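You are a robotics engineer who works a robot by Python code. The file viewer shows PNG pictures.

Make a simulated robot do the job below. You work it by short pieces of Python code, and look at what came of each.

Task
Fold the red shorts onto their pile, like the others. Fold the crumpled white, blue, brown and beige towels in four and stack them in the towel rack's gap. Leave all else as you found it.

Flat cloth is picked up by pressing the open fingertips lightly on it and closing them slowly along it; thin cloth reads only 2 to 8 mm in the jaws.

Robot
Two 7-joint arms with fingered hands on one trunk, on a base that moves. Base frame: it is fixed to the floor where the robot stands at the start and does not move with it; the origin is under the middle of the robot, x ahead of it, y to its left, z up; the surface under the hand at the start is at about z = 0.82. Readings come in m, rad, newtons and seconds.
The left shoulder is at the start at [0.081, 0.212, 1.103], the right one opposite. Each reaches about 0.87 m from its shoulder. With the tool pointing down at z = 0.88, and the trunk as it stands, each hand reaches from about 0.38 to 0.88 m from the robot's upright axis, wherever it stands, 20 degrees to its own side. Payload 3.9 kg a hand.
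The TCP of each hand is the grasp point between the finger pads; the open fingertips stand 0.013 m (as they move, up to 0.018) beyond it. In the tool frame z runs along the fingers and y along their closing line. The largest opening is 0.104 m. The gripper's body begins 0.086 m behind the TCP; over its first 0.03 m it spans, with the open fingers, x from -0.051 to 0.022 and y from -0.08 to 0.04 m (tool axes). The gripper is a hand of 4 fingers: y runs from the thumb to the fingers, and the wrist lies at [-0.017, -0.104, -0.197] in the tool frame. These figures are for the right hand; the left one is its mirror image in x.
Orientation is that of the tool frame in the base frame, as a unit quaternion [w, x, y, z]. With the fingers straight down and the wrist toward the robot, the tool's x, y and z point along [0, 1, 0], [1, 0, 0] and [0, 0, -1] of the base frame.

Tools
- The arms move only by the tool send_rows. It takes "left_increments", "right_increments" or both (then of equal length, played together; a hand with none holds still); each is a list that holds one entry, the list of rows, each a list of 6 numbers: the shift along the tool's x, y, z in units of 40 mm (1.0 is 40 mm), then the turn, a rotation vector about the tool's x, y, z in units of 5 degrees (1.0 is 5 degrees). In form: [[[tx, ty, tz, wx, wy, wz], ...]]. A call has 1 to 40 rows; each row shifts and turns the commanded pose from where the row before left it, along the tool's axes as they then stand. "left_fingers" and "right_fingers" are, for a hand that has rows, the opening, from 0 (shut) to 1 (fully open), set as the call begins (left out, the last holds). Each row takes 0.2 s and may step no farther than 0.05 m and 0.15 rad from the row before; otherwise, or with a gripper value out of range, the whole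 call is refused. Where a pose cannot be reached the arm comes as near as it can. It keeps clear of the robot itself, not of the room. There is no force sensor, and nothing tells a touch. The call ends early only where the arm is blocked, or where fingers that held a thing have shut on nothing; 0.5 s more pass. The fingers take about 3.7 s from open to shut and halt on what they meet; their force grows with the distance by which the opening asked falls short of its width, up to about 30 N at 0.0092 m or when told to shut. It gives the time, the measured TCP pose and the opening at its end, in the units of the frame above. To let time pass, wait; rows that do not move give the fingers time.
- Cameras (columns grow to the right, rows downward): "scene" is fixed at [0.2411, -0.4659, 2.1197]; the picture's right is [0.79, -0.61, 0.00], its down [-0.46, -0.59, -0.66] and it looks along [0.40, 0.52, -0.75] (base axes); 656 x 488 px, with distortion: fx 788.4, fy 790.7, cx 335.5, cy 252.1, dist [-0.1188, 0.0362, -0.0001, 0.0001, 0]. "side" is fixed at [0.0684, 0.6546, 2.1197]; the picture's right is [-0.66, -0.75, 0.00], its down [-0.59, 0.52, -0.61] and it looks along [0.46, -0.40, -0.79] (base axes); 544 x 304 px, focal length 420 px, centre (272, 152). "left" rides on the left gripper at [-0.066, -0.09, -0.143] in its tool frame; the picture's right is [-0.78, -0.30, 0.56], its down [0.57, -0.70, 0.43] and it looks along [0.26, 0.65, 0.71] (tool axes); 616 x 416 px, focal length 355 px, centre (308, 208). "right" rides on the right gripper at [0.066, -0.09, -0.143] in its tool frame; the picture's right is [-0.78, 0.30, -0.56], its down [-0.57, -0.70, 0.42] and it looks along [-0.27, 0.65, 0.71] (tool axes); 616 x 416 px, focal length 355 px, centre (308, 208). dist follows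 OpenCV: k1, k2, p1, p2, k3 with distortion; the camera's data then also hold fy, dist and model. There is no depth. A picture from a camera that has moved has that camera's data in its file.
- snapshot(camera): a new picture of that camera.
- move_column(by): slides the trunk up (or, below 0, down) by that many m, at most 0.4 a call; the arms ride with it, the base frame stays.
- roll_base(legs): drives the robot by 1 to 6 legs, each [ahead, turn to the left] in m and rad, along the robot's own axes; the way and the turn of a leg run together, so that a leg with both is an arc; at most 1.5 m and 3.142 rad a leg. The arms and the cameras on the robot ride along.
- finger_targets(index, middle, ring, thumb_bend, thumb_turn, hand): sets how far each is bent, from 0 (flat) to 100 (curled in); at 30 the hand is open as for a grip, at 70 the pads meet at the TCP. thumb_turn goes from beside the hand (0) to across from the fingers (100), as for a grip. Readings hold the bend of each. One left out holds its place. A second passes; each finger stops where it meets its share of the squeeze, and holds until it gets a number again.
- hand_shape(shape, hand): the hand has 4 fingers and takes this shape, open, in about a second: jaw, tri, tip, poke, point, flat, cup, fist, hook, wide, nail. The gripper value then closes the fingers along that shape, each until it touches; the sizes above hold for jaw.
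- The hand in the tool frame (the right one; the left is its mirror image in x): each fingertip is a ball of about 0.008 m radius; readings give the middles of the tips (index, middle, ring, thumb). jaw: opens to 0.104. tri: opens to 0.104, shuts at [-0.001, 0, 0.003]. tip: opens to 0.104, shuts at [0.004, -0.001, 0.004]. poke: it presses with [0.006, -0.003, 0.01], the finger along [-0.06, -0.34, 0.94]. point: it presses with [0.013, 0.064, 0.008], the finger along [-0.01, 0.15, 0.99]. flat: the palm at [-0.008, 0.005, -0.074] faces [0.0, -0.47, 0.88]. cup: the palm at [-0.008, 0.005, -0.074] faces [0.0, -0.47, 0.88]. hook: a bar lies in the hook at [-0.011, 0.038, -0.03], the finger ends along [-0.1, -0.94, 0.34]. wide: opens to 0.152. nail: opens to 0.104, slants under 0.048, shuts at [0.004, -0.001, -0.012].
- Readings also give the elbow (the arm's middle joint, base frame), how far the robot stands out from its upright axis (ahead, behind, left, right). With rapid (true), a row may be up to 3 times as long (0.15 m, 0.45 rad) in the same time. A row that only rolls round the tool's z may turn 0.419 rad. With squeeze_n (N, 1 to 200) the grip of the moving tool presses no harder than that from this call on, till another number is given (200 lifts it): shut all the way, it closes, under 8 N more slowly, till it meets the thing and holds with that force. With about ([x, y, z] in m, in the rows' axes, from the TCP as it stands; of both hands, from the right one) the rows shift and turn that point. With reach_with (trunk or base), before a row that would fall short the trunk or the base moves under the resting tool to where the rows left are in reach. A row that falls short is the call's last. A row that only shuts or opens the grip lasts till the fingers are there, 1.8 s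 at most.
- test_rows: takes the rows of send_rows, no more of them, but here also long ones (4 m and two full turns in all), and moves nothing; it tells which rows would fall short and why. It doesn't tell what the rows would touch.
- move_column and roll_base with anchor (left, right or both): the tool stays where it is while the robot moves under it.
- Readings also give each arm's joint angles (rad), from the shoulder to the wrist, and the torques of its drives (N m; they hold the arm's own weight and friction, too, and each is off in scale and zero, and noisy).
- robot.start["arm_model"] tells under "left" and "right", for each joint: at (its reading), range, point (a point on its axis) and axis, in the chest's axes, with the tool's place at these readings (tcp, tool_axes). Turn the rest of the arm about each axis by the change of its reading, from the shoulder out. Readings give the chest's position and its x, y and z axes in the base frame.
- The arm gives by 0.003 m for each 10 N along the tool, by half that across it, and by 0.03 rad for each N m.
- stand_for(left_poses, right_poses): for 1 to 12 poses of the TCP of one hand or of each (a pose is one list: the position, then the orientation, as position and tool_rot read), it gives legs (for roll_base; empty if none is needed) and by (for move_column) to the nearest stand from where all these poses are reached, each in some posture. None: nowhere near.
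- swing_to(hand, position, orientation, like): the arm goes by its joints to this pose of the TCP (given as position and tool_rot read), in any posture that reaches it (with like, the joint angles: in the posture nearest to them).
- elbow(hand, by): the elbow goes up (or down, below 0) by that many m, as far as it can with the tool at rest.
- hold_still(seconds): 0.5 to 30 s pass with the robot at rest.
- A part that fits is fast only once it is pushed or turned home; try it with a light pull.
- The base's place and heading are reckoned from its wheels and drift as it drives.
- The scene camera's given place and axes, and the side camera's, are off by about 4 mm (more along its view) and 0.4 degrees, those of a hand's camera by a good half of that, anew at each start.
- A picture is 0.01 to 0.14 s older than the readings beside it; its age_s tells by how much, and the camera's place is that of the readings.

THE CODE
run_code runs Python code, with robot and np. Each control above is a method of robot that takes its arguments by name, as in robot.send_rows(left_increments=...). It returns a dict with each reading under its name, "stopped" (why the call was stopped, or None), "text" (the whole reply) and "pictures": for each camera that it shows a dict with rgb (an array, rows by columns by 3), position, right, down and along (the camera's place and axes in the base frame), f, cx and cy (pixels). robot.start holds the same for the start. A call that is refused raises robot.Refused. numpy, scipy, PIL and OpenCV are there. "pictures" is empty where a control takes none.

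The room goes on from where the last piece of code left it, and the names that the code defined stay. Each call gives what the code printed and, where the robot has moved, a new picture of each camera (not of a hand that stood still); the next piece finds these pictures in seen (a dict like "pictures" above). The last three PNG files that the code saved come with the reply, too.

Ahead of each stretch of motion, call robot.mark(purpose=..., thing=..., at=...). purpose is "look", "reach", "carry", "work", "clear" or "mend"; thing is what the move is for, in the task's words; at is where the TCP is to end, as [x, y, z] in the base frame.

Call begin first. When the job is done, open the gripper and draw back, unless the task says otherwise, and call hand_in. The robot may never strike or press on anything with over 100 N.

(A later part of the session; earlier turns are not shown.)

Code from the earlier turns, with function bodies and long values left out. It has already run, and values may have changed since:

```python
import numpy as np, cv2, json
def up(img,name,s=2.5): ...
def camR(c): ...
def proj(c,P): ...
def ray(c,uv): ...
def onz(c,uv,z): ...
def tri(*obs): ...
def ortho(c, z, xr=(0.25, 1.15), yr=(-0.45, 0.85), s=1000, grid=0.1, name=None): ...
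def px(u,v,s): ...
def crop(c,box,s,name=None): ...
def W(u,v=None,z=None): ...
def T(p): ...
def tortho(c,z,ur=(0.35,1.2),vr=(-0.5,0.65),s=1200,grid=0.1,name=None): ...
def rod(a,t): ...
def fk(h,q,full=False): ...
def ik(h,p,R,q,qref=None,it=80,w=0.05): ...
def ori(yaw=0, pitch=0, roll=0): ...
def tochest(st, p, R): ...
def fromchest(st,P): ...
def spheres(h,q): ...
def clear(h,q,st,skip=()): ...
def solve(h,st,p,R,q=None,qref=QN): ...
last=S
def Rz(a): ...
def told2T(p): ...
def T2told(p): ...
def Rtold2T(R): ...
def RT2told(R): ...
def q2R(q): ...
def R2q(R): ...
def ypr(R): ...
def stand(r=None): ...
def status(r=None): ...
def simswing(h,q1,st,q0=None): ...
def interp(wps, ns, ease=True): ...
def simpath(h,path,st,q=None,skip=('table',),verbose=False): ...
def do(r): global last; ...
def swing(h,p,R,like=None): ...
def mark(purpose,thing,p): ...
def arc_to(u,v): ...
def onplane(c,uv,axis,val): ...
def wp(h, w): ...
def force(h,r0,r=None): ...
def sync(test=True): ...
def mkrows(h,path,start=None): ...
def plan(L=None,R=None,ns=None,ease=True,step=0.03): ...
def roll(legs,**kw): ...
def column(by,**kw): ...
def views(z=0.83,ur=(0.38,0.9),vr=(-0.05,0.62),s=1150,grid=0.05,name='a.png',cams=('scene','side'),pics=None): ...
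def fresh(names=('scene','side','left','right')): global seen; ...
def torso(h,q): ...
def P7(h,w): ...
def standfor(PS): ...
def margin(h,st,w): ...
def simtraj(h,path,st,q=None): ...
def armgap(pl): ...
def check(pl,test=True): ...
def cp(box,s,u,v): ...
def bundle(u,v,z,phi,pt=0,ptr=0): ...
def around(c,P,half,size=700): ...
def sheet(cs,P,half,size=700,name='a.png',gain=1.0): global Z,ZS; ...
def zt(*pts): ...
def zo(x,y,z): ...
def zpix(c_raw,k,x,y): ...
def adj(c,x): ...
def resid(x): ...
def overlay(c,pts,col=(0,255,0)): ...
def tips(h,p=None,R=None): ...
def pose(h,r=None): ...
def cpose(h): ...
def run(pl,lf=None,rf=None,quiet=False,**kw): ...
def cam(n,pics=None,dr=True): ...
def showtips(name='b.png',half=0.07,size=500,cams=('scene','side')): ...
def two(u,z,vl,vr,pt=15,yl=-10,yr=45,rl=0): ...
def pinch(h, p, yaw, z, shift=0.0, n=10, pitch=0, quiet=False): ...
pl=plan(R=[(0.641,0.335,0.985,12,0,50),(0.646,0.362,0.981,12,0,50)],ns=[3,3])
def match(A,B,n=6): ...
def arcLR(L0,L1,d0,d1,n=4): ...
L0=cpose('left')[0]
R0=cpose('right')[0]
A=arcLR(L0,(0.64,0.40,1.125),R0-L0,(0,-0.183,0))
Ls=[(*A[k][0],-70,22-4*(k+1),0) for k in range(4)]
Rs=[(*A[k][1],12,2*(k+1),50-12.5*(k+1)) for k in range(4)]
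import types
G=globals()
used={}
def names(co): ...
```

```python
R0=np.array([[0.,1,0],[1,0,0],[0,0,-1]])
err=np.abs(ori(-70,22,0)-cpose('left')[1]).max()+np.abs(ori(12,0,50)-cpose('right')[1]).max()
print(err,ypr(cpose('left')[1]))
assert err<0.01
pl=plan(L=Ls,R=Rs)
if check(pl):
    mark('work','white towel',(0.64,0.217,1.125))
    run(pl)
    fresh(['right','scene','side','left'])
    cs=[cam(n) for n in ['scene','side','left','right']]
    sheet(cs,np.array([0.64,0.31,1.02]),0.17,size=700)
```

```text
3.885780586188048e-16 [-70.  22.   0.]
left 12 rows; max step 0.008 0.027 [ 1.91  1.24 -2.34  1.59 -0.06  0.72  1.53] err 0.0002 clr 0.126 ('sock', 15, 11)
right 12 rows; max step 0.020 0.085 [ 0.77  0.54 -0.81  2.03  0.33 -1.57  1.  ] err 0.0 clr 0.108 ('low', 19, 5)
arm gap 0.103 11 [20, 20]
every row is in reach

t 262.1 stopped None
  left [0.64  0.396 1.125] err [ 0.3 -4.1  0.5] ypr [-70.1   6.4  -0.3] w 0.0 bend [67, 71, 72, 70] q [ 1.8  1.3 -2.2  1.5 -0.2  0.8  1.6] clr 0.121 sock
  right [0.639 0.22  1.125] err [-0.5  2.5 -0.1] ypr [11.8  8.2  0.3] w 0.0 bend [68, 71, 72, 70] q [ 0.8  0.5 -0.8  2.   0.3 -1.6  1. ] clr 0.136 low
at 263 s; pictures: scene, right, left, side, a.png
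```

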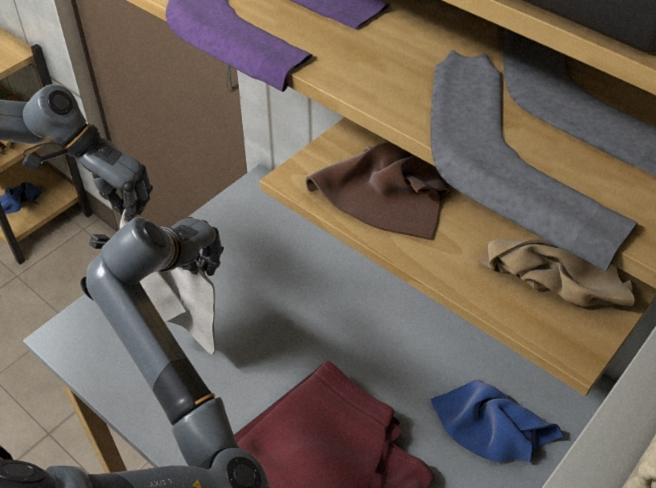

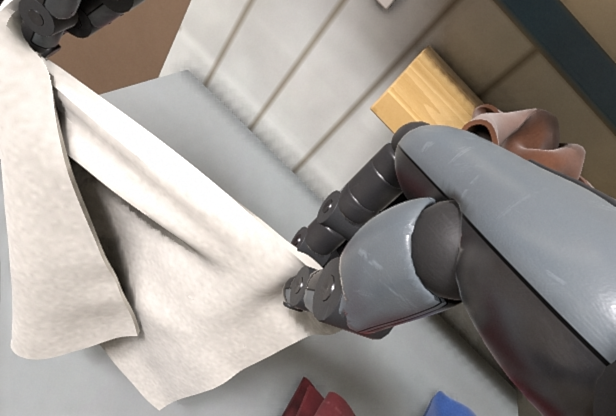

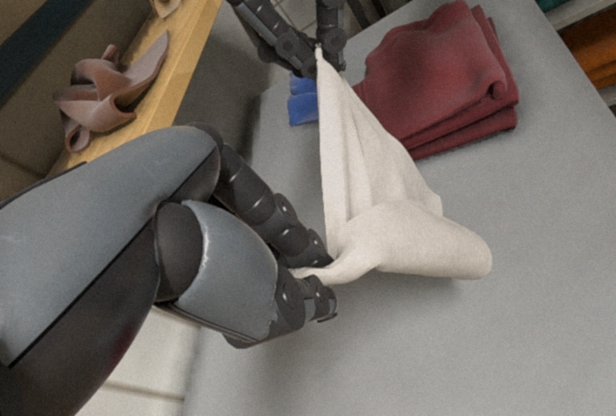

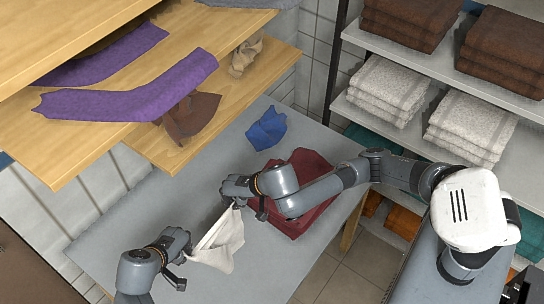

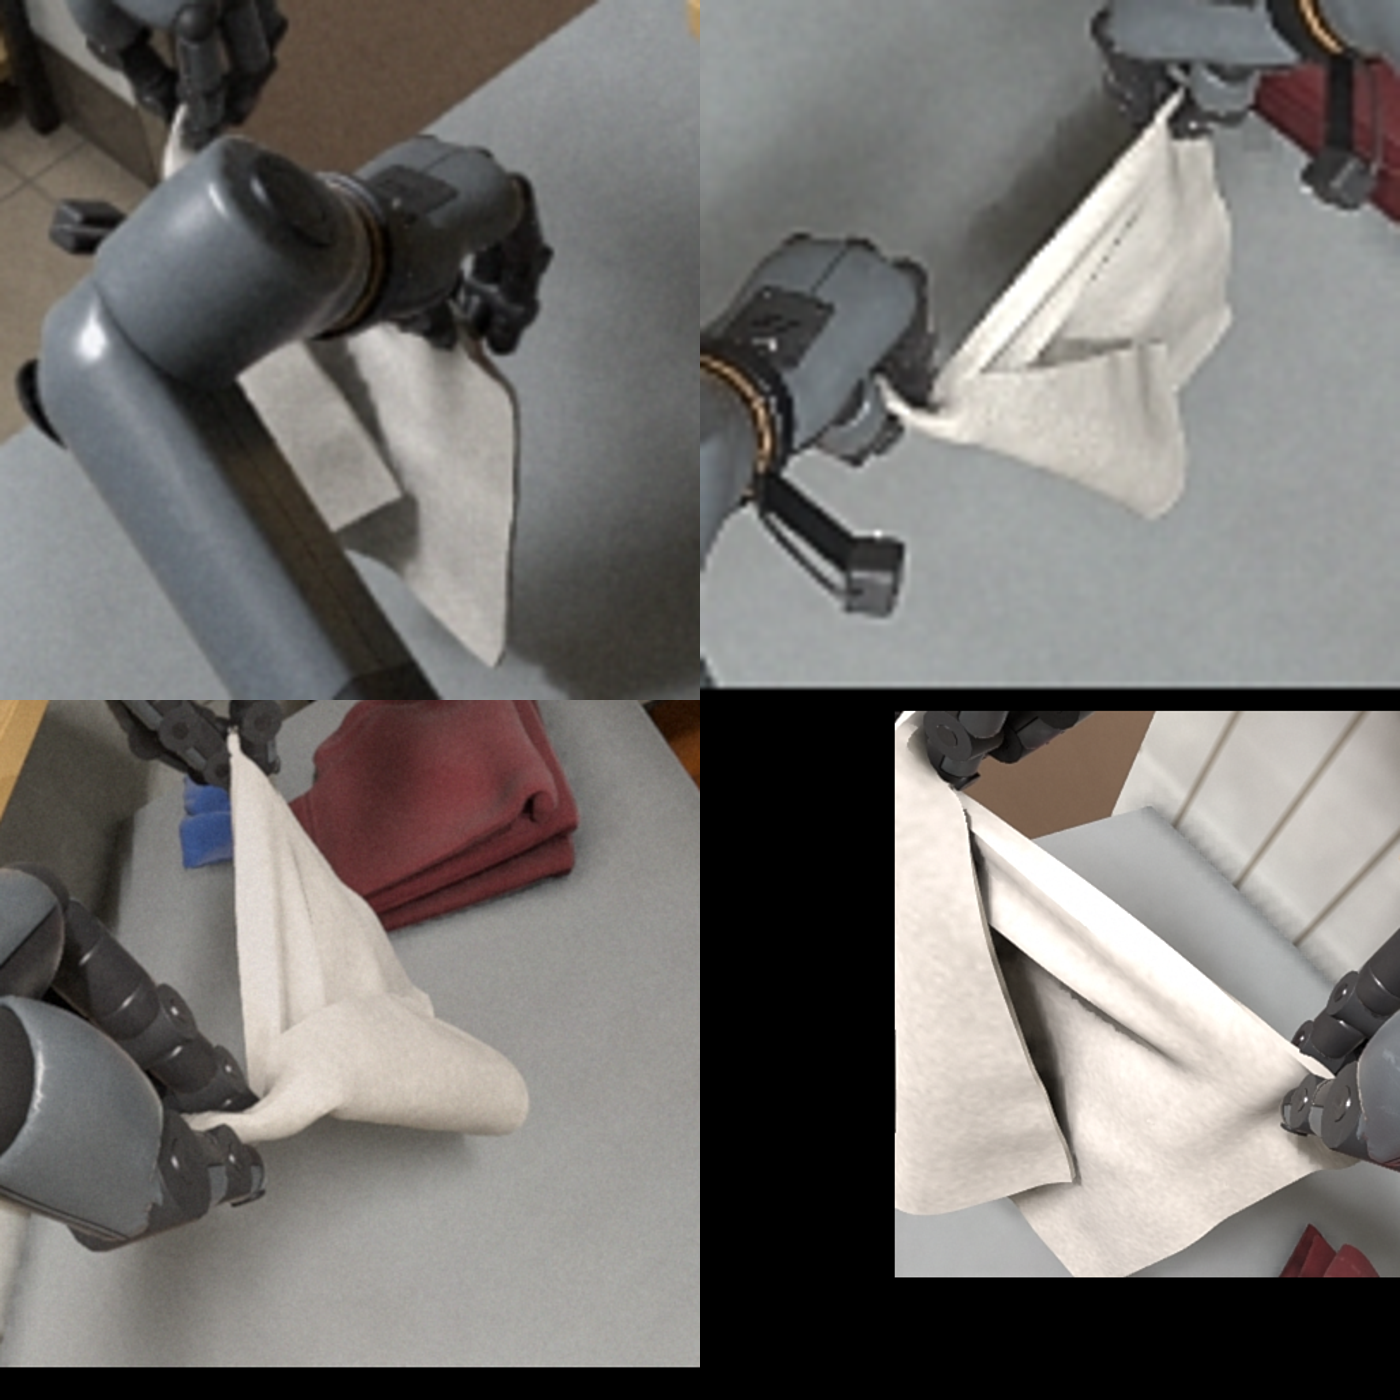

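```python
pl=plan(L=[(0.635,0.40,1.10,-60,8,-8),(0.625,0.385,1.045,-45,8,-20)],R=[(0.635,0.24,1.16,10,15,0),(0.625,0.275,1.185,8,22,0)])
if check(pl):
    mark('mend','white towel',(0.625,0.385,1.045))
    run(pl)
    run(plan(L=[(0.625,0.387,1.046,-45,8,-20),(0.62,0.44,1.04,-20,8,-40),(0.61,0.46,1.01,-5,8,-50)],ns=[3,5,4]),lf=0.42)
    do(robot.hold_still(seconds=1.5))
    fresh(['right','scene','side','left'])
    cs=[cam(n) for n in ['scene','side','left','right']]
    sheet(cs,np.array([0.62,0.31,1.02]),0.17,size=700)
```

```text
left 7 rows; max step 0.018 0.095 [ 1.58  1.25 -2.16  1.63  0.08  0.54  1.74] err 0.0 clr 0.133 ('sock', 15, 0)
right 7 rows; max step 0.016 0.048 [ 0.89  0.42 -0.95  2.04  0.06 -1.65  1.18] err 0.0002 clr 0.142 ('low', 19, 0)
arm gap 0.1 1 [20, 20]
every row is in reach

t 267.3 stopped None
  left [0.626 0.382 1.048] err [ 0.7 -2.7  3.1] ypr [-45.1   8.1 -20.3] w 0.0 bend [69, 71, 72, 70] q [ 1.6  1.2 -2.1  1.6  0.1  0.6  1.8] clr 0.18 low
  right [0.625 0.275 1.181] err [-0.   0.  -3.6] ypr [ 7.9 21.8 -0.4] w 0.0 bend [68, 71, 72, 70] q [ 0.9  0.4 -1.   2.   0.  -1.7  1.2] clr 0.191 low
t 272.0 stopped None
  left [0.61  0.459 1.009] err [ 0.4 -1.2 -0.8] ypr [ -5.    7.9 -49.9] w 0.0441 bend [53, 53, 53, 53] q [ 1.1  1.4 -1.8  1.7  0.7  0.5  1.6] clr 0.296 low
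at 274 s; pictures: scene, right, left, side, a.png
```

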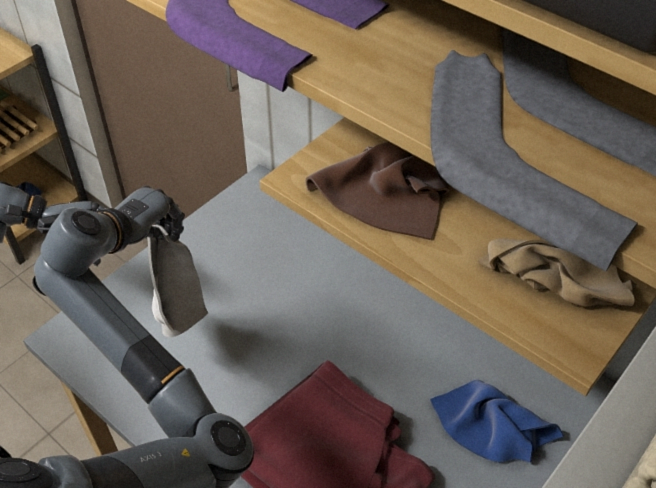

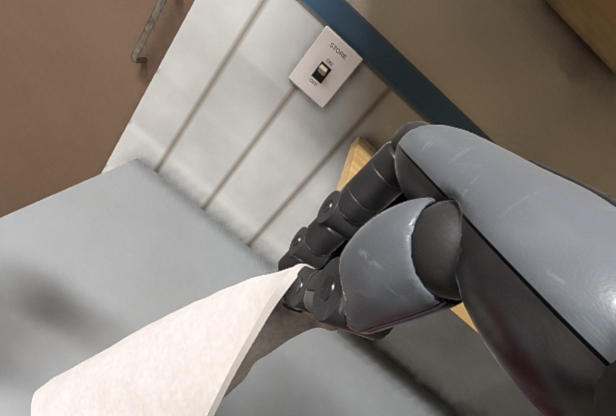

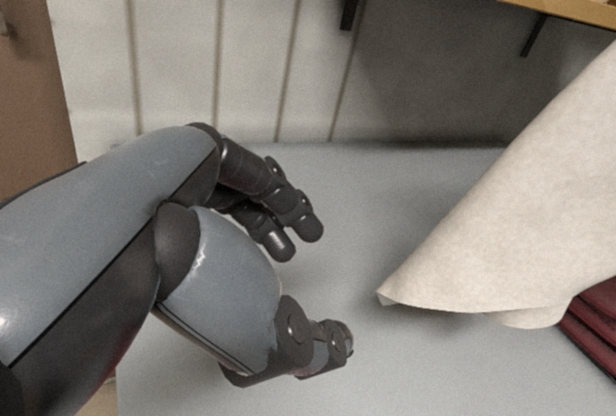

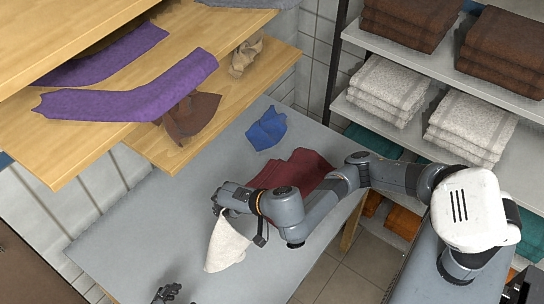

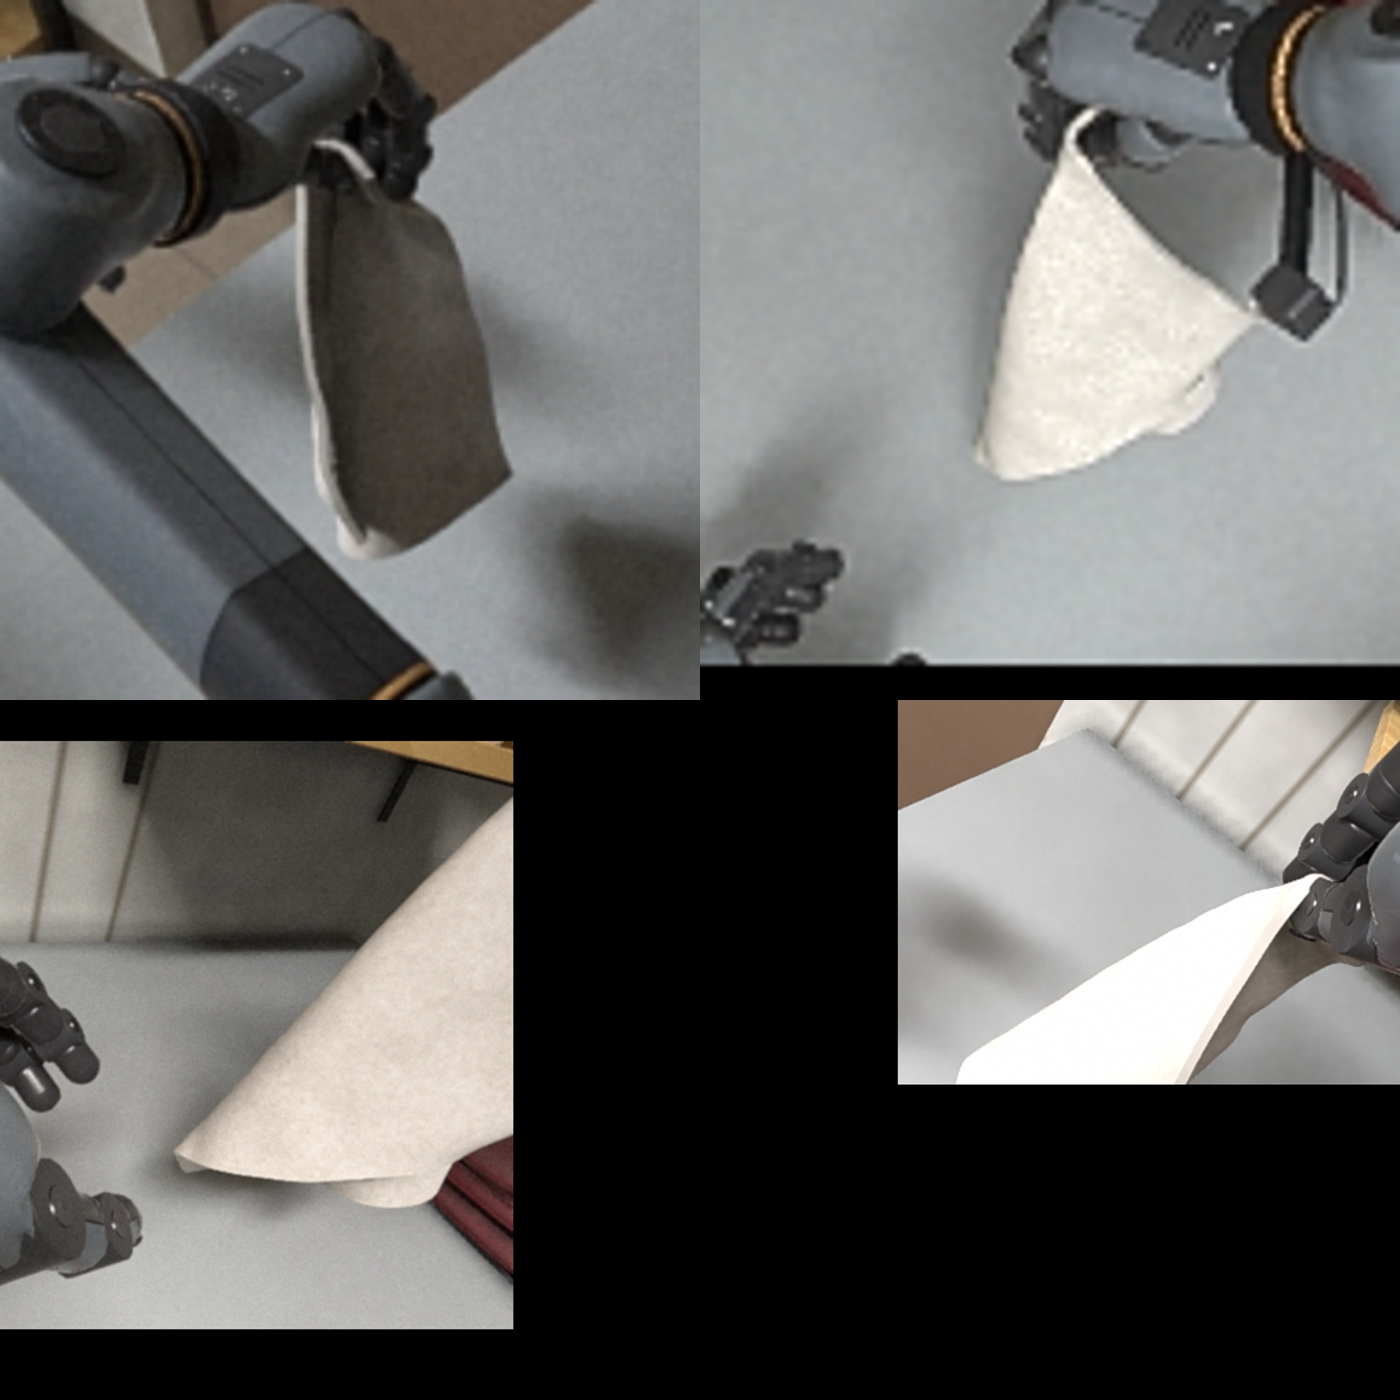

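```python
print('near wing corner',zt((362,537),(1253,315)))
print('bottom',zt((980,460),(178,1155)))
print(np.round(robot.start['arm_model']['right']['range'],2).tolist())
for w in [(0.62,0.22,1.18,-20,15,-30),(0.62,0.20,1.18,-30,20,-25),(0.62,0.20,1.18,-10,15,-40),(0.62,0.18,1.18,-45,25,-15)]:
    print(w); check(plan(R=[w]))
```

```text
near wing corner (array([0.557, 0.232, 1.009]), array([0.004, 0.004]))
bottom (array([0.658, 0.344, 0.908]), array([0.001, 0.001]))
[[-1.15, 2.97], [-0.4, 2.57], [-2.57, 2.57], [0.03, 2.51], [-2.86, 2.86], [-2.01, 2.01], [-3.0, 3.0]]
(0.62, 0.22, 1.18, -20, 15, -30)
right 9 rows; max step 0.008 0.120 [ 0.78 -0.37 -0.49  1.32 -1.01 -1.98  0.61] err 0.0512 clr 0.166 ('low', 20, 8)
arm gap 0.134 8 [21, 13]
every row is in reach

(0.62, 0.2, 1.18, -30, 20, -25)
right 10 rows; max step 0.010 0.119 [ 0.74 -0.37 -0.45  1.33 -1.12 -1.98  0.74] err 0.0372 clr 0.171 ('low', 20, 9)
arm gap 0.138 9 [21, 13]
every row is in reach

(0.62, 0.2, 1.18, -10, 15, -40)
right 10 rows; max step 0.010 0.112 [ 0.73 -0.27 -0.6   1.41 -0.97 -1.98  0.44] err 0.06 clr 0.169 ('low', 20, 9)
arm gap 0.134 9 [21, 13]
every row is in reach

(0.62, 0.18, 1.18, -45, 25, -15)
right 12 rows; max step 0.010 0.115 [ 0.71 -0.37 -0.41  1.33 -1.23 -1.98  0.95] err 0.0202 clr 0.178 ('low', 20, 11)
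arm gap 0.145 10 [21, 13]
every row is in reach
at 278 s; pictures: scene, side
```

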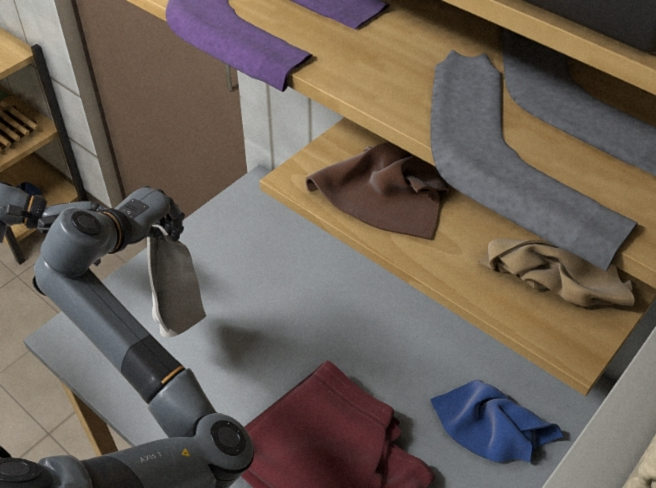

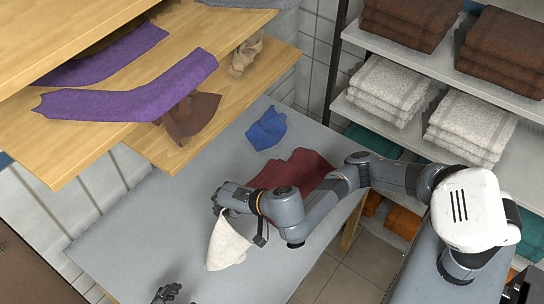

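```python
for w in [(0.67,0.24,1.18,-25,25,0),(0.67,0.22,1.18,-40,28,0),(0.67,0.20,1.18,-55,30,0),(0.67,0.24,1.18,-40,28,10)]:
    print(w); check(plan(R=[w]))
for w in [(0.56,0.28,1.02,70,0,-70),(0.56,0.28,1.02,85,0,-75),(0.56,0.28,1.02,55,0,-60)]:
    print(w); check(plan(L=[(0.54,0.40,1.02,30,4,-60),w]))
```

```text
(0.67, 0.24, 1.18, -25, 25, 0)
right 7 rows; max step 0.011 0.107 [ 1.    0.24 -0.98  1.68 -0.14 -1.98  1.45] err 0.0003 clr 0.157 ('low', 20, 6)
arm gap 0.176 6 [21, 21]
every row is in reach

(0.67, 0.22, 1.18, -40, 28, 0)
right 9 rows; max step 0.010 0.122 [ 0.83 -0.1  -0.71  1.42 -0.7  -1.98  1.28] err 0.0131 clr 0.159 ('low', 20, 8)
arm gap 0.143 8 [21, 13]
every row is in reach

(0.67, 0.2, 1.18, -55, 30, 0)
right 12 rows; max step 0.009 0.120 [ 0.83 -0.31 -0.46  1.18 -1.06 -1.98  1.31] err 0.0132 clr 0.159 ('low', 20, 11)
arm gap 0.126 11 [21, 13]
every row is in reach

(0.67, 0.24, 1.18, -40, 28, 10)
right 9 rows; max step 0.008 0.113 [ 0.89  0.07 -0.89  1.56 -0.45 -1.98  1.52] err 0.0062 clr 0.165 ('low', 20, 8)
arm gap 0.153 8 [21, 13]
every row is in reach

(0.56, 0.28, 1.02, 70, 0, -70)
left 15 rows; max step 0.019 0.110 [ 0.71  0.74 -1.32  2.19  2.71  1.79 -0.13] err 0.0002 clr 0.299 ('low', 20, 0)
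arm gap 0.055 14 [13, 12]
every row is in reach

(0.56, 0.28, 1.02, 85, 0, -75)
left 18 rows; max step 0.017 0.110 [ 0.56  0.51 -1.22  2.04  2.45  1.98 -0.18] err 0.0013 clr 0.299 ('low', 20, 0)
arm gap 0.051 17 [13, 11]
every row is in reach

(0.56, 0.28, 1.02, 55, 0, -60)
left 12 rows; max step 0.031 0.108 [ 0.44  0.87 -0.98  2.3   2.83  1.4  -0.53] err 0.0345 clr 0.288 ('low', 20, 10)
arm gap 0.046 11 [13, 13]
every row is in reach
at 278 s; pictures: scene, side
```

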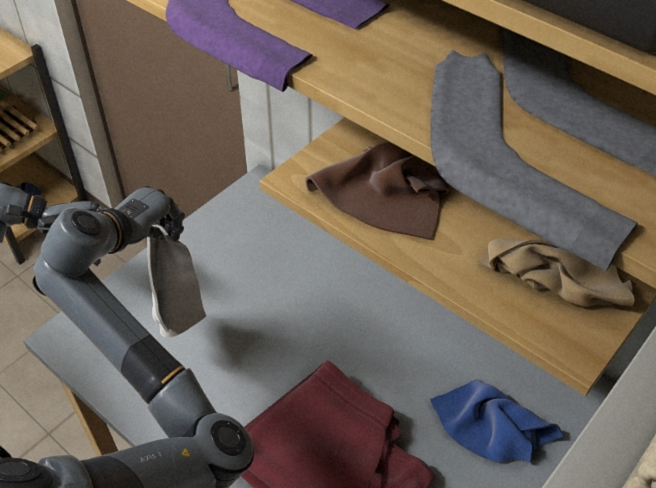

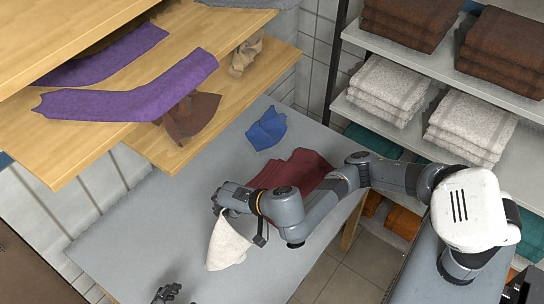

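```python
for w in [(0.67,0.25,1.19,-28,55,0),(0.67,0.24,1.19,-45,55,0),(0.67,0.24,1.19,-35,60,-15)]:
    print(w); check(plan(R=[w]))
st=stand()
for w in [(0.56,0.30,1.02,55,0,-60),(0.56,0.30,1.02,55,15,-70),(0.56,0.30,1.02,40,20,-60),(0.56,0.30,1.02,70,10,-80)]:
    print(w, solve('left',st,np.array(w[:3]),ori(*w[3:])))
print(last['left'] .keys() if isinstance(last.get('left'),dict) else last.keys())
```

```text
(0.67, 0.25, 1.19, -28, 55, 0)
right 9 rows; max step 0.007 0.123 [ 1.03  0.23 -1.26  1.52 -0.57 -1.97  1.58] err 0.0 clr 0.187 ('low', 20, 8)
arm gap 0.114 8 [21, 21]
every row is in reach

(0.67, 0.24, 1.19, -45, 55, 0)
right 12 rows; max step 0.006 0.118 [ 0.89 -0.1  -0.93  1.15 -0.99 -1.98  1.44] err 0.003 clr 0.18 ('low', 20, 11)
arm gap 0.079 11 [21, 13]
every row is in reach

(0.67, 0.24, 1.19, -35, 60, -15)
right 13 rows; max step 0.006 0.115 [ 0.91 -0.13 -0.94  1.04 -1.06 -1.98  1.34] err 0.0037 clr 0.176 ('low', 20, 12)
arm gap 0.074 12 [21, 13]
every row is in reach

(0.56, 0.3, 1.02, 55, 0, -60) (array([-0.616, -0.371, -0.564,  2.074, -0.807, -0.525,  1.53 ]), np.float64(0.00018445036849134194))
(0.56, 0.3, 1.02, 55, 15, -70) (array([-0.782, -0.371, -0.533,  2.06 , -0.139, -0.059,  0.631]), np.float64(0.06954131890056434))
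(0.56, 0.3, 1.02, 40, 20, -60) (array([-0.618, -0.318, -0.477,  2.143, -0.095, -0.295,  0.604]), np.float64(0.00012745921274081085))
(0.56, 0.3, 1.02, 70, 10, -80) (array([-0.777, -0.371, -0.544,  2.11 ,  1.032,  0.201, -0.32 ]), np.float64(0.04858030947767318))
dict_keys(['stopped', 'text', 'clock', 'left_position', 'left_tool_rot', 'left_width', 'left_shape', 'left_bend', 'left_fingertips', 'left_joint angles', 'left_joint torques', 'left_elbow', 'right_position', 'right_tool_rot', 'right_width', 'right_shape', 'right_bend', 'right_fingertips', 'right_joint angles', 'right_joint torques', 'right_elbow', 'trunk travel left (down, up)', 'robot x, y, heading', 'stands out', 'chest position', 'chest axes', 'pictures'])
at 278 s; pictures: scene, side
```

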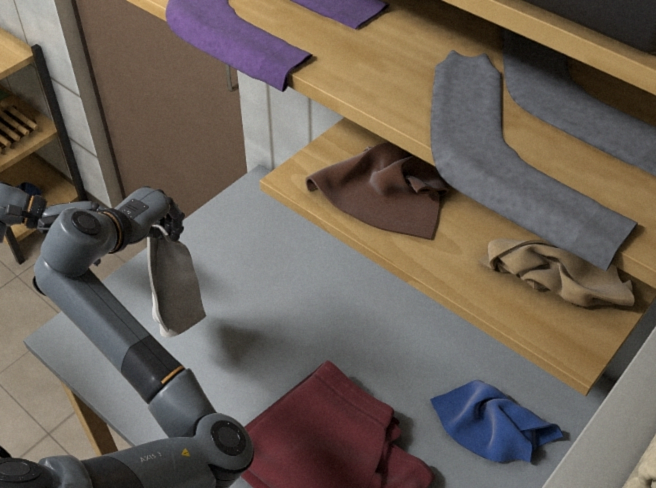

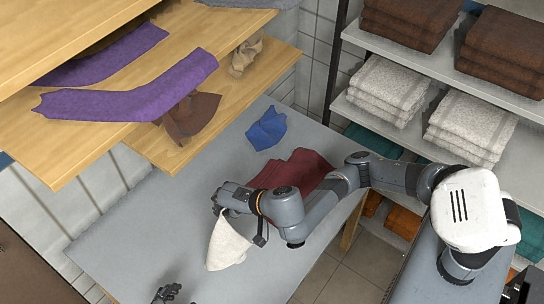

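```python
g=(0.565,0.245,1.025,-80,5,30)
for yy in (-130,-150,-165):
    print('yaw',yy)
    Lp=[(0.53,0.36,1.02,-45,5,0),(0.52,0.25,1.025,-80,5,30),g,(0.56,0.36,1.07,-105,0,15),(0.64,0.41,1.125,yy,0,0),(0.72,0.41,1.09,yy,0,0),(0.575,0.41,0.95,yy,0,0),(0.525,0.41,0.905,yy,0,0),(0.68,0.41,0.86,yy,0,0)]
    q=np.array(last['left_joint angles']);st=stand()
    for w in Lp:
        q,e=solve('left',st,np.array(w[:3]),ori(*w[3:]),q=q,qref=q)
        print(w,q.round(2),round(e,4),clear('left',q,st))
print(last['trunk travel left (down, up)'])
```

```text
yaw -130
(0.53, 0.36, 1.02, -45, 5, 0) [ 1.54  1.49 -2.12  2.3   0.44 -0.25  1.05] 0.0001 (np.float64(0.236), 'table', 22)
(0.52, 0.25, 1.025, -80, 5, 30) [ 1.41  1.22 -1.98  2.3  -0.1  -0.44  0.89] 0.0001 (np.float64(0.233), 'table', 22)
(0.565, 0.245, 1.025, -80, 5, 30) [ 1.45  1.14 -1.97  2.16 -0.02 -0.36  0.89] 0.0 (np.float64(0.233), 'table', 22)
(0.56, 0.36, 1.07, -105, 0, 15) [ 1.88  1.28 -2.33  1.84 -0.25  0.66  1.02] 0.0001 (np.float64(0.2), 'sock', 15)
(0.64, 0.41, 1.125, -130, 0, 0) [ 1.82  0.82 -2.34  0.99 -0.17  1.55  0.82] 0.0002 (np.float64(0.084), 'sock', 15)
(0.72, 0.41, 1.09, -130, 0, 0) [ 1.61  0.49 -2.54  0.39  0.3   1.78  0.67] 0.1034 (np.float64(0.095), 'sock', 15)
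(0.575, 0.41, 0.95, -130, 0, 0) [ 1.68  0.77 -2.54  1.23 -0.03  1.14  0.61] 0.0002 (np.float64(0.17), 'table', 22)
(0.525, 0.41, 0.905, -130, 0, 0) [ 1.63  0.82 -2.54  1.39 -0.08  0.98  0.57] 0.0002 (np.float64(0.125), 'table', 22)
(0.68, 0.41, 0.86, -130, 0, 0) [ 1.24  0.3  -2.54  0.19  0.52  1.58  0.55] 0.1811 (np.float64(0.137), 'low', 18)
yaw -150
(0.53, 0.36, 1.02, -45, 5, 0) [ 1.54  1.49 -2.12  2.3   0.44 -0.25  1.05] 0.0001 (np.float64(0.236), 'table', 22)
(0.52, 0.25, 1.025, -80, 5, 30) [ 1.41  1.22 -1.98  2.3  -0.1  -0.44  0.89] 0.0001 (np.float64(0.233), 'table', 22)
(0.565, 0.245, 1.025, -80, 5, 30) [ 1.45  1.14 -1.97  2.16 -0.02 -0.36  0.89] 0.0 (np.float64(0.233), 'table', 22)
(0.56, 0.36, 1.07, -105, 0, 15) [ 1.88  1.28 -2.33  1.84 -0.25  0.66  1.02] 0.0001 (np.float64(0.2), 'sock', 15)
(0.64, 0.41, 1.125, -150, 0, 0) [ 1.8   0.7  -2.37  0.83 -0.24  1.74  0.54] 0.0 (np.float64(0.086), 'sock', 15)
(0.72, 0.41, 1.09, -150, 0, 0) [ 1.65  0.44 -2.54  0.36  0.26  1.87  0.37] 0.1586 (np.float64(0.076), 'sock', 15)
(0.575, 0.41, 0.95, -150, 0, 0) [ 1.67  0.66 -2.54  1.11 -0.16  1.31  0.42] 0.0001 (np.float64(0.17), 'table', 22)
(0.525, 0.41, 0.905, -150, 0, 0) [ 1.63  0.71 -2.54  1.28 -0.21  1.13  0.41] 0.0002 (np.float64(0.125), 'table', 22)
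(0.68, 0.41, 0.86, -150, 0, 0) [ 1.24  0.24 -2.54  0.08  0.42  1.73  0.29] 0.2005 (np.float64(0.126), 'low', 16)
yaw -165
(0.53, 0.36, 1.02, -45, 5, 0) [ 1.54  1.49 -2.12  2.3   0.44 -0.25  1.05] 0.0001 (np.float64(0.236), 'table', 22)
(0.52, 0.25, 1.025, -80, 5, 30) [ 1.41  1.22 -1.98  2.3  -0.1  -0.44  0.89] 0.0001 (np.float64(0.233), 'table', 22)
(0.565, 0.245, 1.025, -80, 5, 30) [ 1.45  1.14 -1.97  2.16 -0.02 -0.36  0.89] 0.0 (np.float64(0.233), 'table', 22)
(0.56, 0.36, 1.07, -105, 0, 15) [ 1.88  1.28 -2.33  1.84 -0.25  0.66  1.02] 0.0001 (np.float64(0.2), 'sock', 15)
(0.64, 0.41, 1.125, -165, 0, 0) [ 1.81  0.62 -2.41  0.76 -0.32  1.83  0.31] 0.0 (np.float64(0.088), 'sock', 15)
(0.72, 0.41, 1.09, -165, 0, 0) [ 1.68  0.41 -2.54  0.36  0.17  1.88  0.15] 0.178 (np.float64(0.069), 'sock', 15)
(0.575, 0.41, 0.95, -165, 0, 0) [ 1.67  0.6  -2.54  1.05 -0.27  1.39  0.26] 0.0002 (np.float64(0.158), 'low', 15)
(0.525, 0.41, 0.905, -165, 0, 0) [ 1.64  0.64 -2.54  1.23 -0.32  1.21  0.29] 0.0001 (np.float64(0.125), 'table', 22)
(0.68, 0.41, 0.86, -165, 0, 0) [ 1.26  0.21 -2.54  0.06  0.31  1.78  0.09] 0.2129 (np.float64(0.102), 'low', 15)
[-0.769, 0.171]
at 278 s; pictures: none, as the robot has not moved
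```

```python
Lp=[(0.54,0.39,1.03,-40,5,10),(0.545,0.25,1.04,-65,0,65),(0.615,0.265,1.03,-65,0,65),(0.58,0.35,1.07,-120,-25,40),(0.64,0.41,1.125,-175,-35,0),(0.73,0.41,1.09,-175,-40,0),(0.575,0.41,0.95,-175,-25,0),(0.525,0.41,0.905,-175,-20,0),(0.68,0.41,0.86,-175,-25,0)]
q=np.array(last['left_joint angles']);st=stand()
for w in Lp:
    q,e=solve('left',st,np.array(w[:3]),ori(*w[3:]),q=q,qref=q)
    print(w,q.round(2),round(e,4),clear('left',q,st))
pl=plan(L=Lp[:2],R=[(0.655,0.275,1.19,0,24,0),(0.68,0.275,1.19,-7,25,0)])
check(pl)
```

```text
(0.54, 0.39, 1.03, -40, 5, 10) [ 1.34  1.57 -1.9   2.37  0.31 -0.49  1.06] 0.0001 (np.float64(0.245), 'table', 22)
(0.545, 0.25, 1.04, -65, 0, 65) [ 1.3   0.85 -2.03  2.24 -0.38 -1.37  0.82] 0.0001 (np.float64(0.2), 'table', 21)
(0.615, 0.265, 1.03, -65, 0, 65) [ 1.33  0.88 -1.99  2.06 -0.36 -1.15  0.87] 0.0 (np.float64(0.183), 'table', 21)
(0.58, 0.35, 1.07, -120, -25, 40) [ 2.01  1.27 -2.45  2.03 -0.53  0.25  0.69] 0.0001 (np.float64(0.249), 'sock', 15)
(0.64, 0.41, 1.125, -175, -35, 0) [ 2.2   0.9  -2.51  1.53 -0.65  1.02  0.41] 0.0001 (np.float64(0.096), 'sock', 13)
(0.73, 0.41, 1.09, -175, -40, 0) [ 1.98  0.71 -2.46  1.16 -0.58  0.99  0.3 ] 0.0 (np.float64(0.097), 'sock', 12)
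(0.575, 0.41, 0.95, -175, -25, 0) [ 1.87  0.76 -2.53  1.52 -0.63  0.82  0.39] 0.0 (np.float64(0.157), 'table', 20)
(0.525, 0.41, 0.905, -175, -20, 0) [ 1.79  0.74 -2.54  1.57 -0.65  0.78  0.41] 0.0002 (np.float64(0.117), 'table', 20)
(0.68, 0.41, 0.86, -175, -25, 0) [ 1.46  0.42 -2.48  0.71 -0.43  1.05  0.15] 0.0002 (np.float64(0.067), 'table', 20)
left 23 rows; max step 0.016 0.116 [ 1.73  0.66 -2.38  2.26 -0.21 -1.43  1.22] err 0.0001 clr 0.253 ('low', 19, 14)
right 23 rows; max step 0.003 0.014 [ 1.    0.31 -0.97  1.76 -0.05 -1.73  1.31] err 0.0 clr 0.157 ('low', 20, 22)
arm gap 0.015 15 [15, 13]
every row is in reach
at 278 s; pictures: scene, side
```

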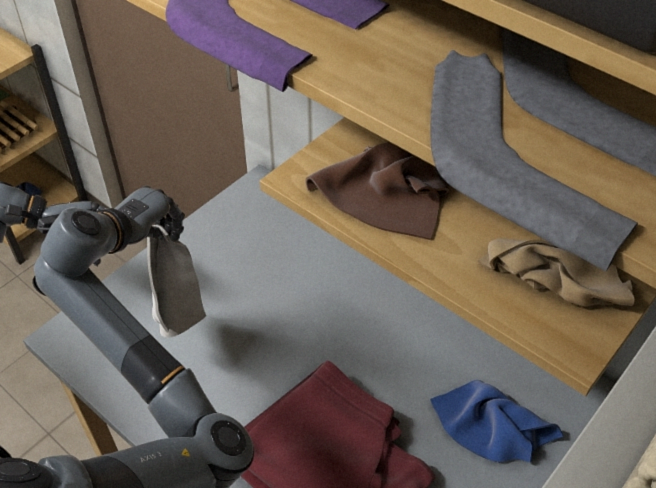

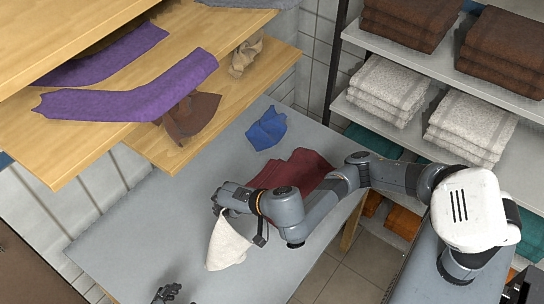

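```python
pl=plan(L=[(0.555,0.43,0.985,-35,5,0),(0.55,0.34,0.98,-55,0,55),(0.555,0.24,1.03,-60,0,70)],R=[(0.65,0.27,1.20,4,21,0),(0.67,0.268,1.21,1,20,0),(0.68,0.268,1.21,0,20,0)])
ok=check(pl)
```

```text
left 26 rows; max step 0.035 0.103 [ 1.4   0.66 -2.12  2.14 -0.28 -1.55  0.93] err 0.0 clr 0.265 ('low', 19, 15)
right 26 rows; max step 0.003 0.008 [ 1.01  0.35 -0.87  1.82  0.11 -1.69  1.17] err 0.0 clr 0.138 ('sock', 18, 25)
arm gap 0.1 25 [15, 10]
every row is in reach
at 278 s; pictures: scene, side
```

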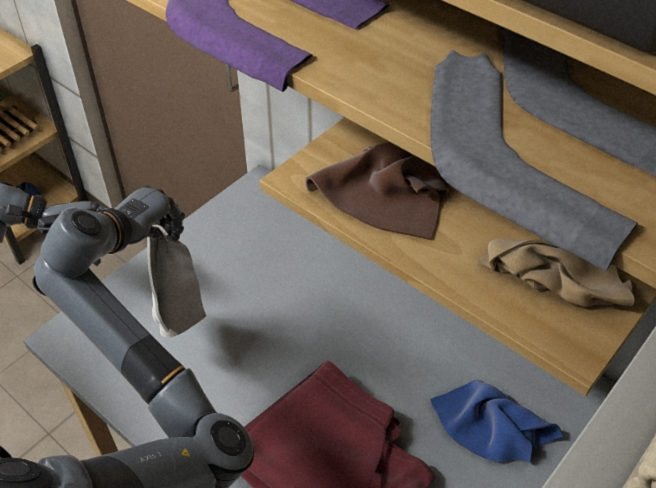

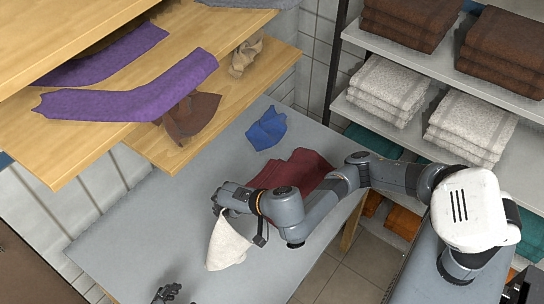

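```python
mark('mend','white towel',(0.555,0.24,1.03))
run(pl,lf=0.45)
do(robot.hold_still(seconds=0.8))
fresh(['right','scene','side','left'])
cs=[cam(n) for n in ['scene','side','left','right']]
sheet(cs,np.array([0.61,0.25,1.04]),0.12,size=700)
```

```text
t 284.1 stopped None
  left [0.555 0.239 1.03 ] err [-0.  -0.7 -0. ] ypr [-59.8   0.1  70. ] w 0.0456 bend [52, 52, 52, 53] q [ 1.4  0.7 -2.1  2.1 -0.3 -1.5  0.9] clr 0.272 low
  right [0.681 0.269 1.21 ] err [0.7 1.  0.3] ypr [ 0. 20.  0.] w 0.0 bend [67, 71, 72, 70] q [ 1.   0.4 -0.9  1.8  0.1 -1.7  1.2] clr 0.138 sock
at 286 s; pictures: scene, right, left, side, a.png
```

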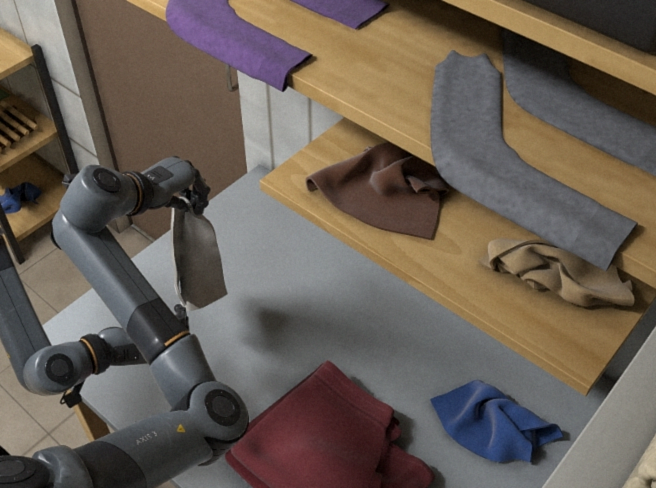

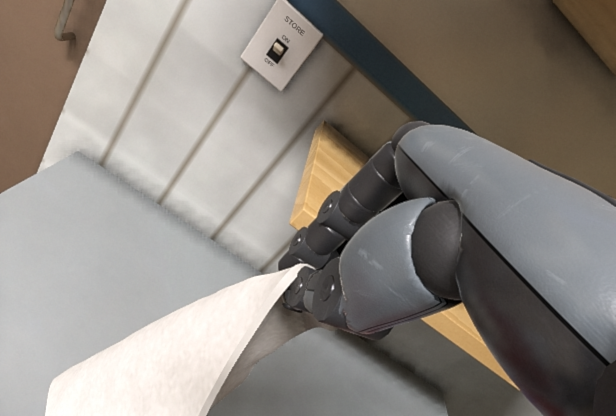

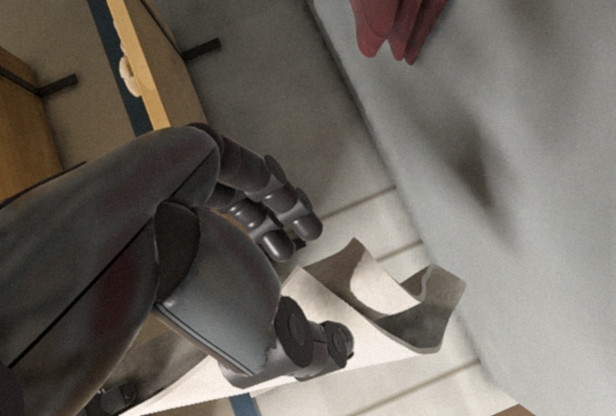

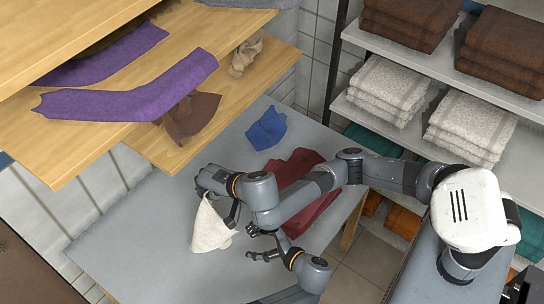

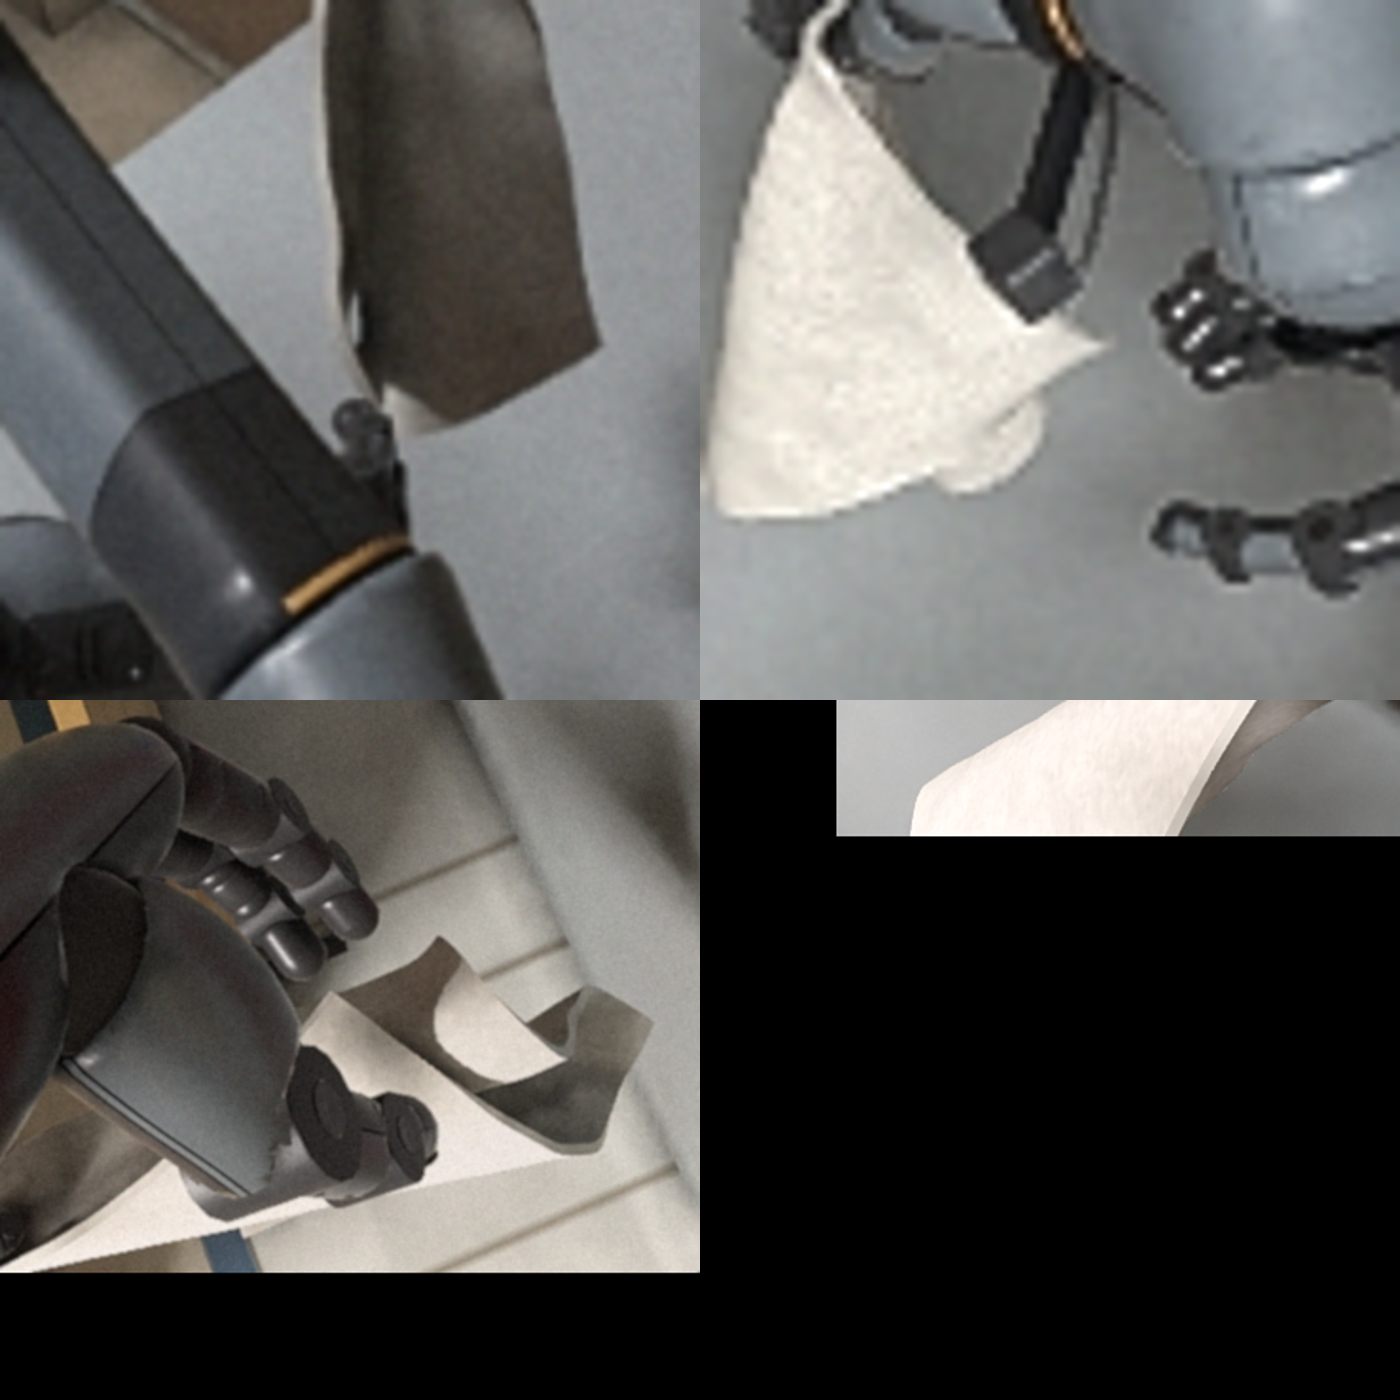

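```python
print('corner',zt((1108,347),(333,993)), zt((385,410),(1108,347),(333,993)))
print('other',zt((601,346),(439,936)))
print('lower edge');match([(1108,347),(1030,395),(940,470)],[(333,993),(470,1090),(560,1145)],3)
print(tips('left'))
```

```text
corner (array([0.602, 0.233, 1.037]), array([0.003, 0.003])) (array([0.603, 0.232, 1.035]), array([0.002, 0.004, 0.003]))
other (array([0.692, 0.222, 0.99 ]), array([0.001, 0.001]))
lower edge
[1108.  347.] [ 350. 1005.] (array([0.603, 0.235, 1.034]), array([0., 0.]))
[1069.  371.] [ 384. 1029.] (array([0.61 , 0.248, 1.027]), array([0., 0.]))
[1030.  395.] [ 419. 1054.] (array([0.618, 0.26 , 1.019]), array([0., 0.]))
[1030.  395.] [ 419. 1054.] (array([0.618, 0.26 , 1.019]), array([0., 0.]))
[985. 432.] [ 464. 1086.] (array([0.625, 0.277, 1.009]), array([0., 0.]))
[940. 470.] [ 508. 1113.] (array([0.633, 0.293, 0.998]), array([0., 0.]))
[[0.57  0.213 1.02 ]
 [0.577 0.216 1.039]
 [0.581 0.218 1.06 ]
 [0.542 0.268 1.029]]
at 286 s; pictures: none, as the robot has not moved
```

```python
pl=plan(L=[(0.588,0.225,1.042,-50,0,70),(0.616,0.260,1.044,-48,0,70)],ns=[3,4])
if check(pl):
    run(pl,lf=0.36)
    fresh(['side','left'])
    sheet([cam('side'),cam('left')],np.array([0.61,0.25,1.04]),0.06,size=500,name='b.png')
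    run(plan(L=[(0.617,0.262,1.044,-48,0,70)],ns=[9],ease=False),lf=0)
    fresh(['side','left'])
    sheet([cam('side'),cam('left')],np.array([0.61,0.25,1.04]),0.06,size=500)
```

```text
left 7 rows; max step 0.015 0.074 [ 1.36  0.66 -1.96  1.99 -0.11 -1.56  0.86] err 0.0001 clr 0.205 ('low', 19, 6)
arm gap 0.047 4 [15, 10]
every row is in reach

t 288.1 stopped None
  left [0.617 0.259 1.043] err [ 0.5 -0.7 -0.8] ypr [-47.8  -0.1  70. ] w 0.0355 bend [55, 55, 56, 56] q [ 1.4  0.7 -2.   2.  -0.1 -1.5  0.9] clr 0.196 low
t 292.1 stopped None
  left [0.617 0.261 1.043] err [ 0.1 -1.5 -1.1] ypr [-47.8  -0.1  70. ] w 0.0 bend [70, 71, 72, 70] q [ 1.4  0.7 -2.   2.  -0.1 -1.5  0.9] clr 0.196 low
at 292 s; pictures: scene, left, side, b.png, a.png
```

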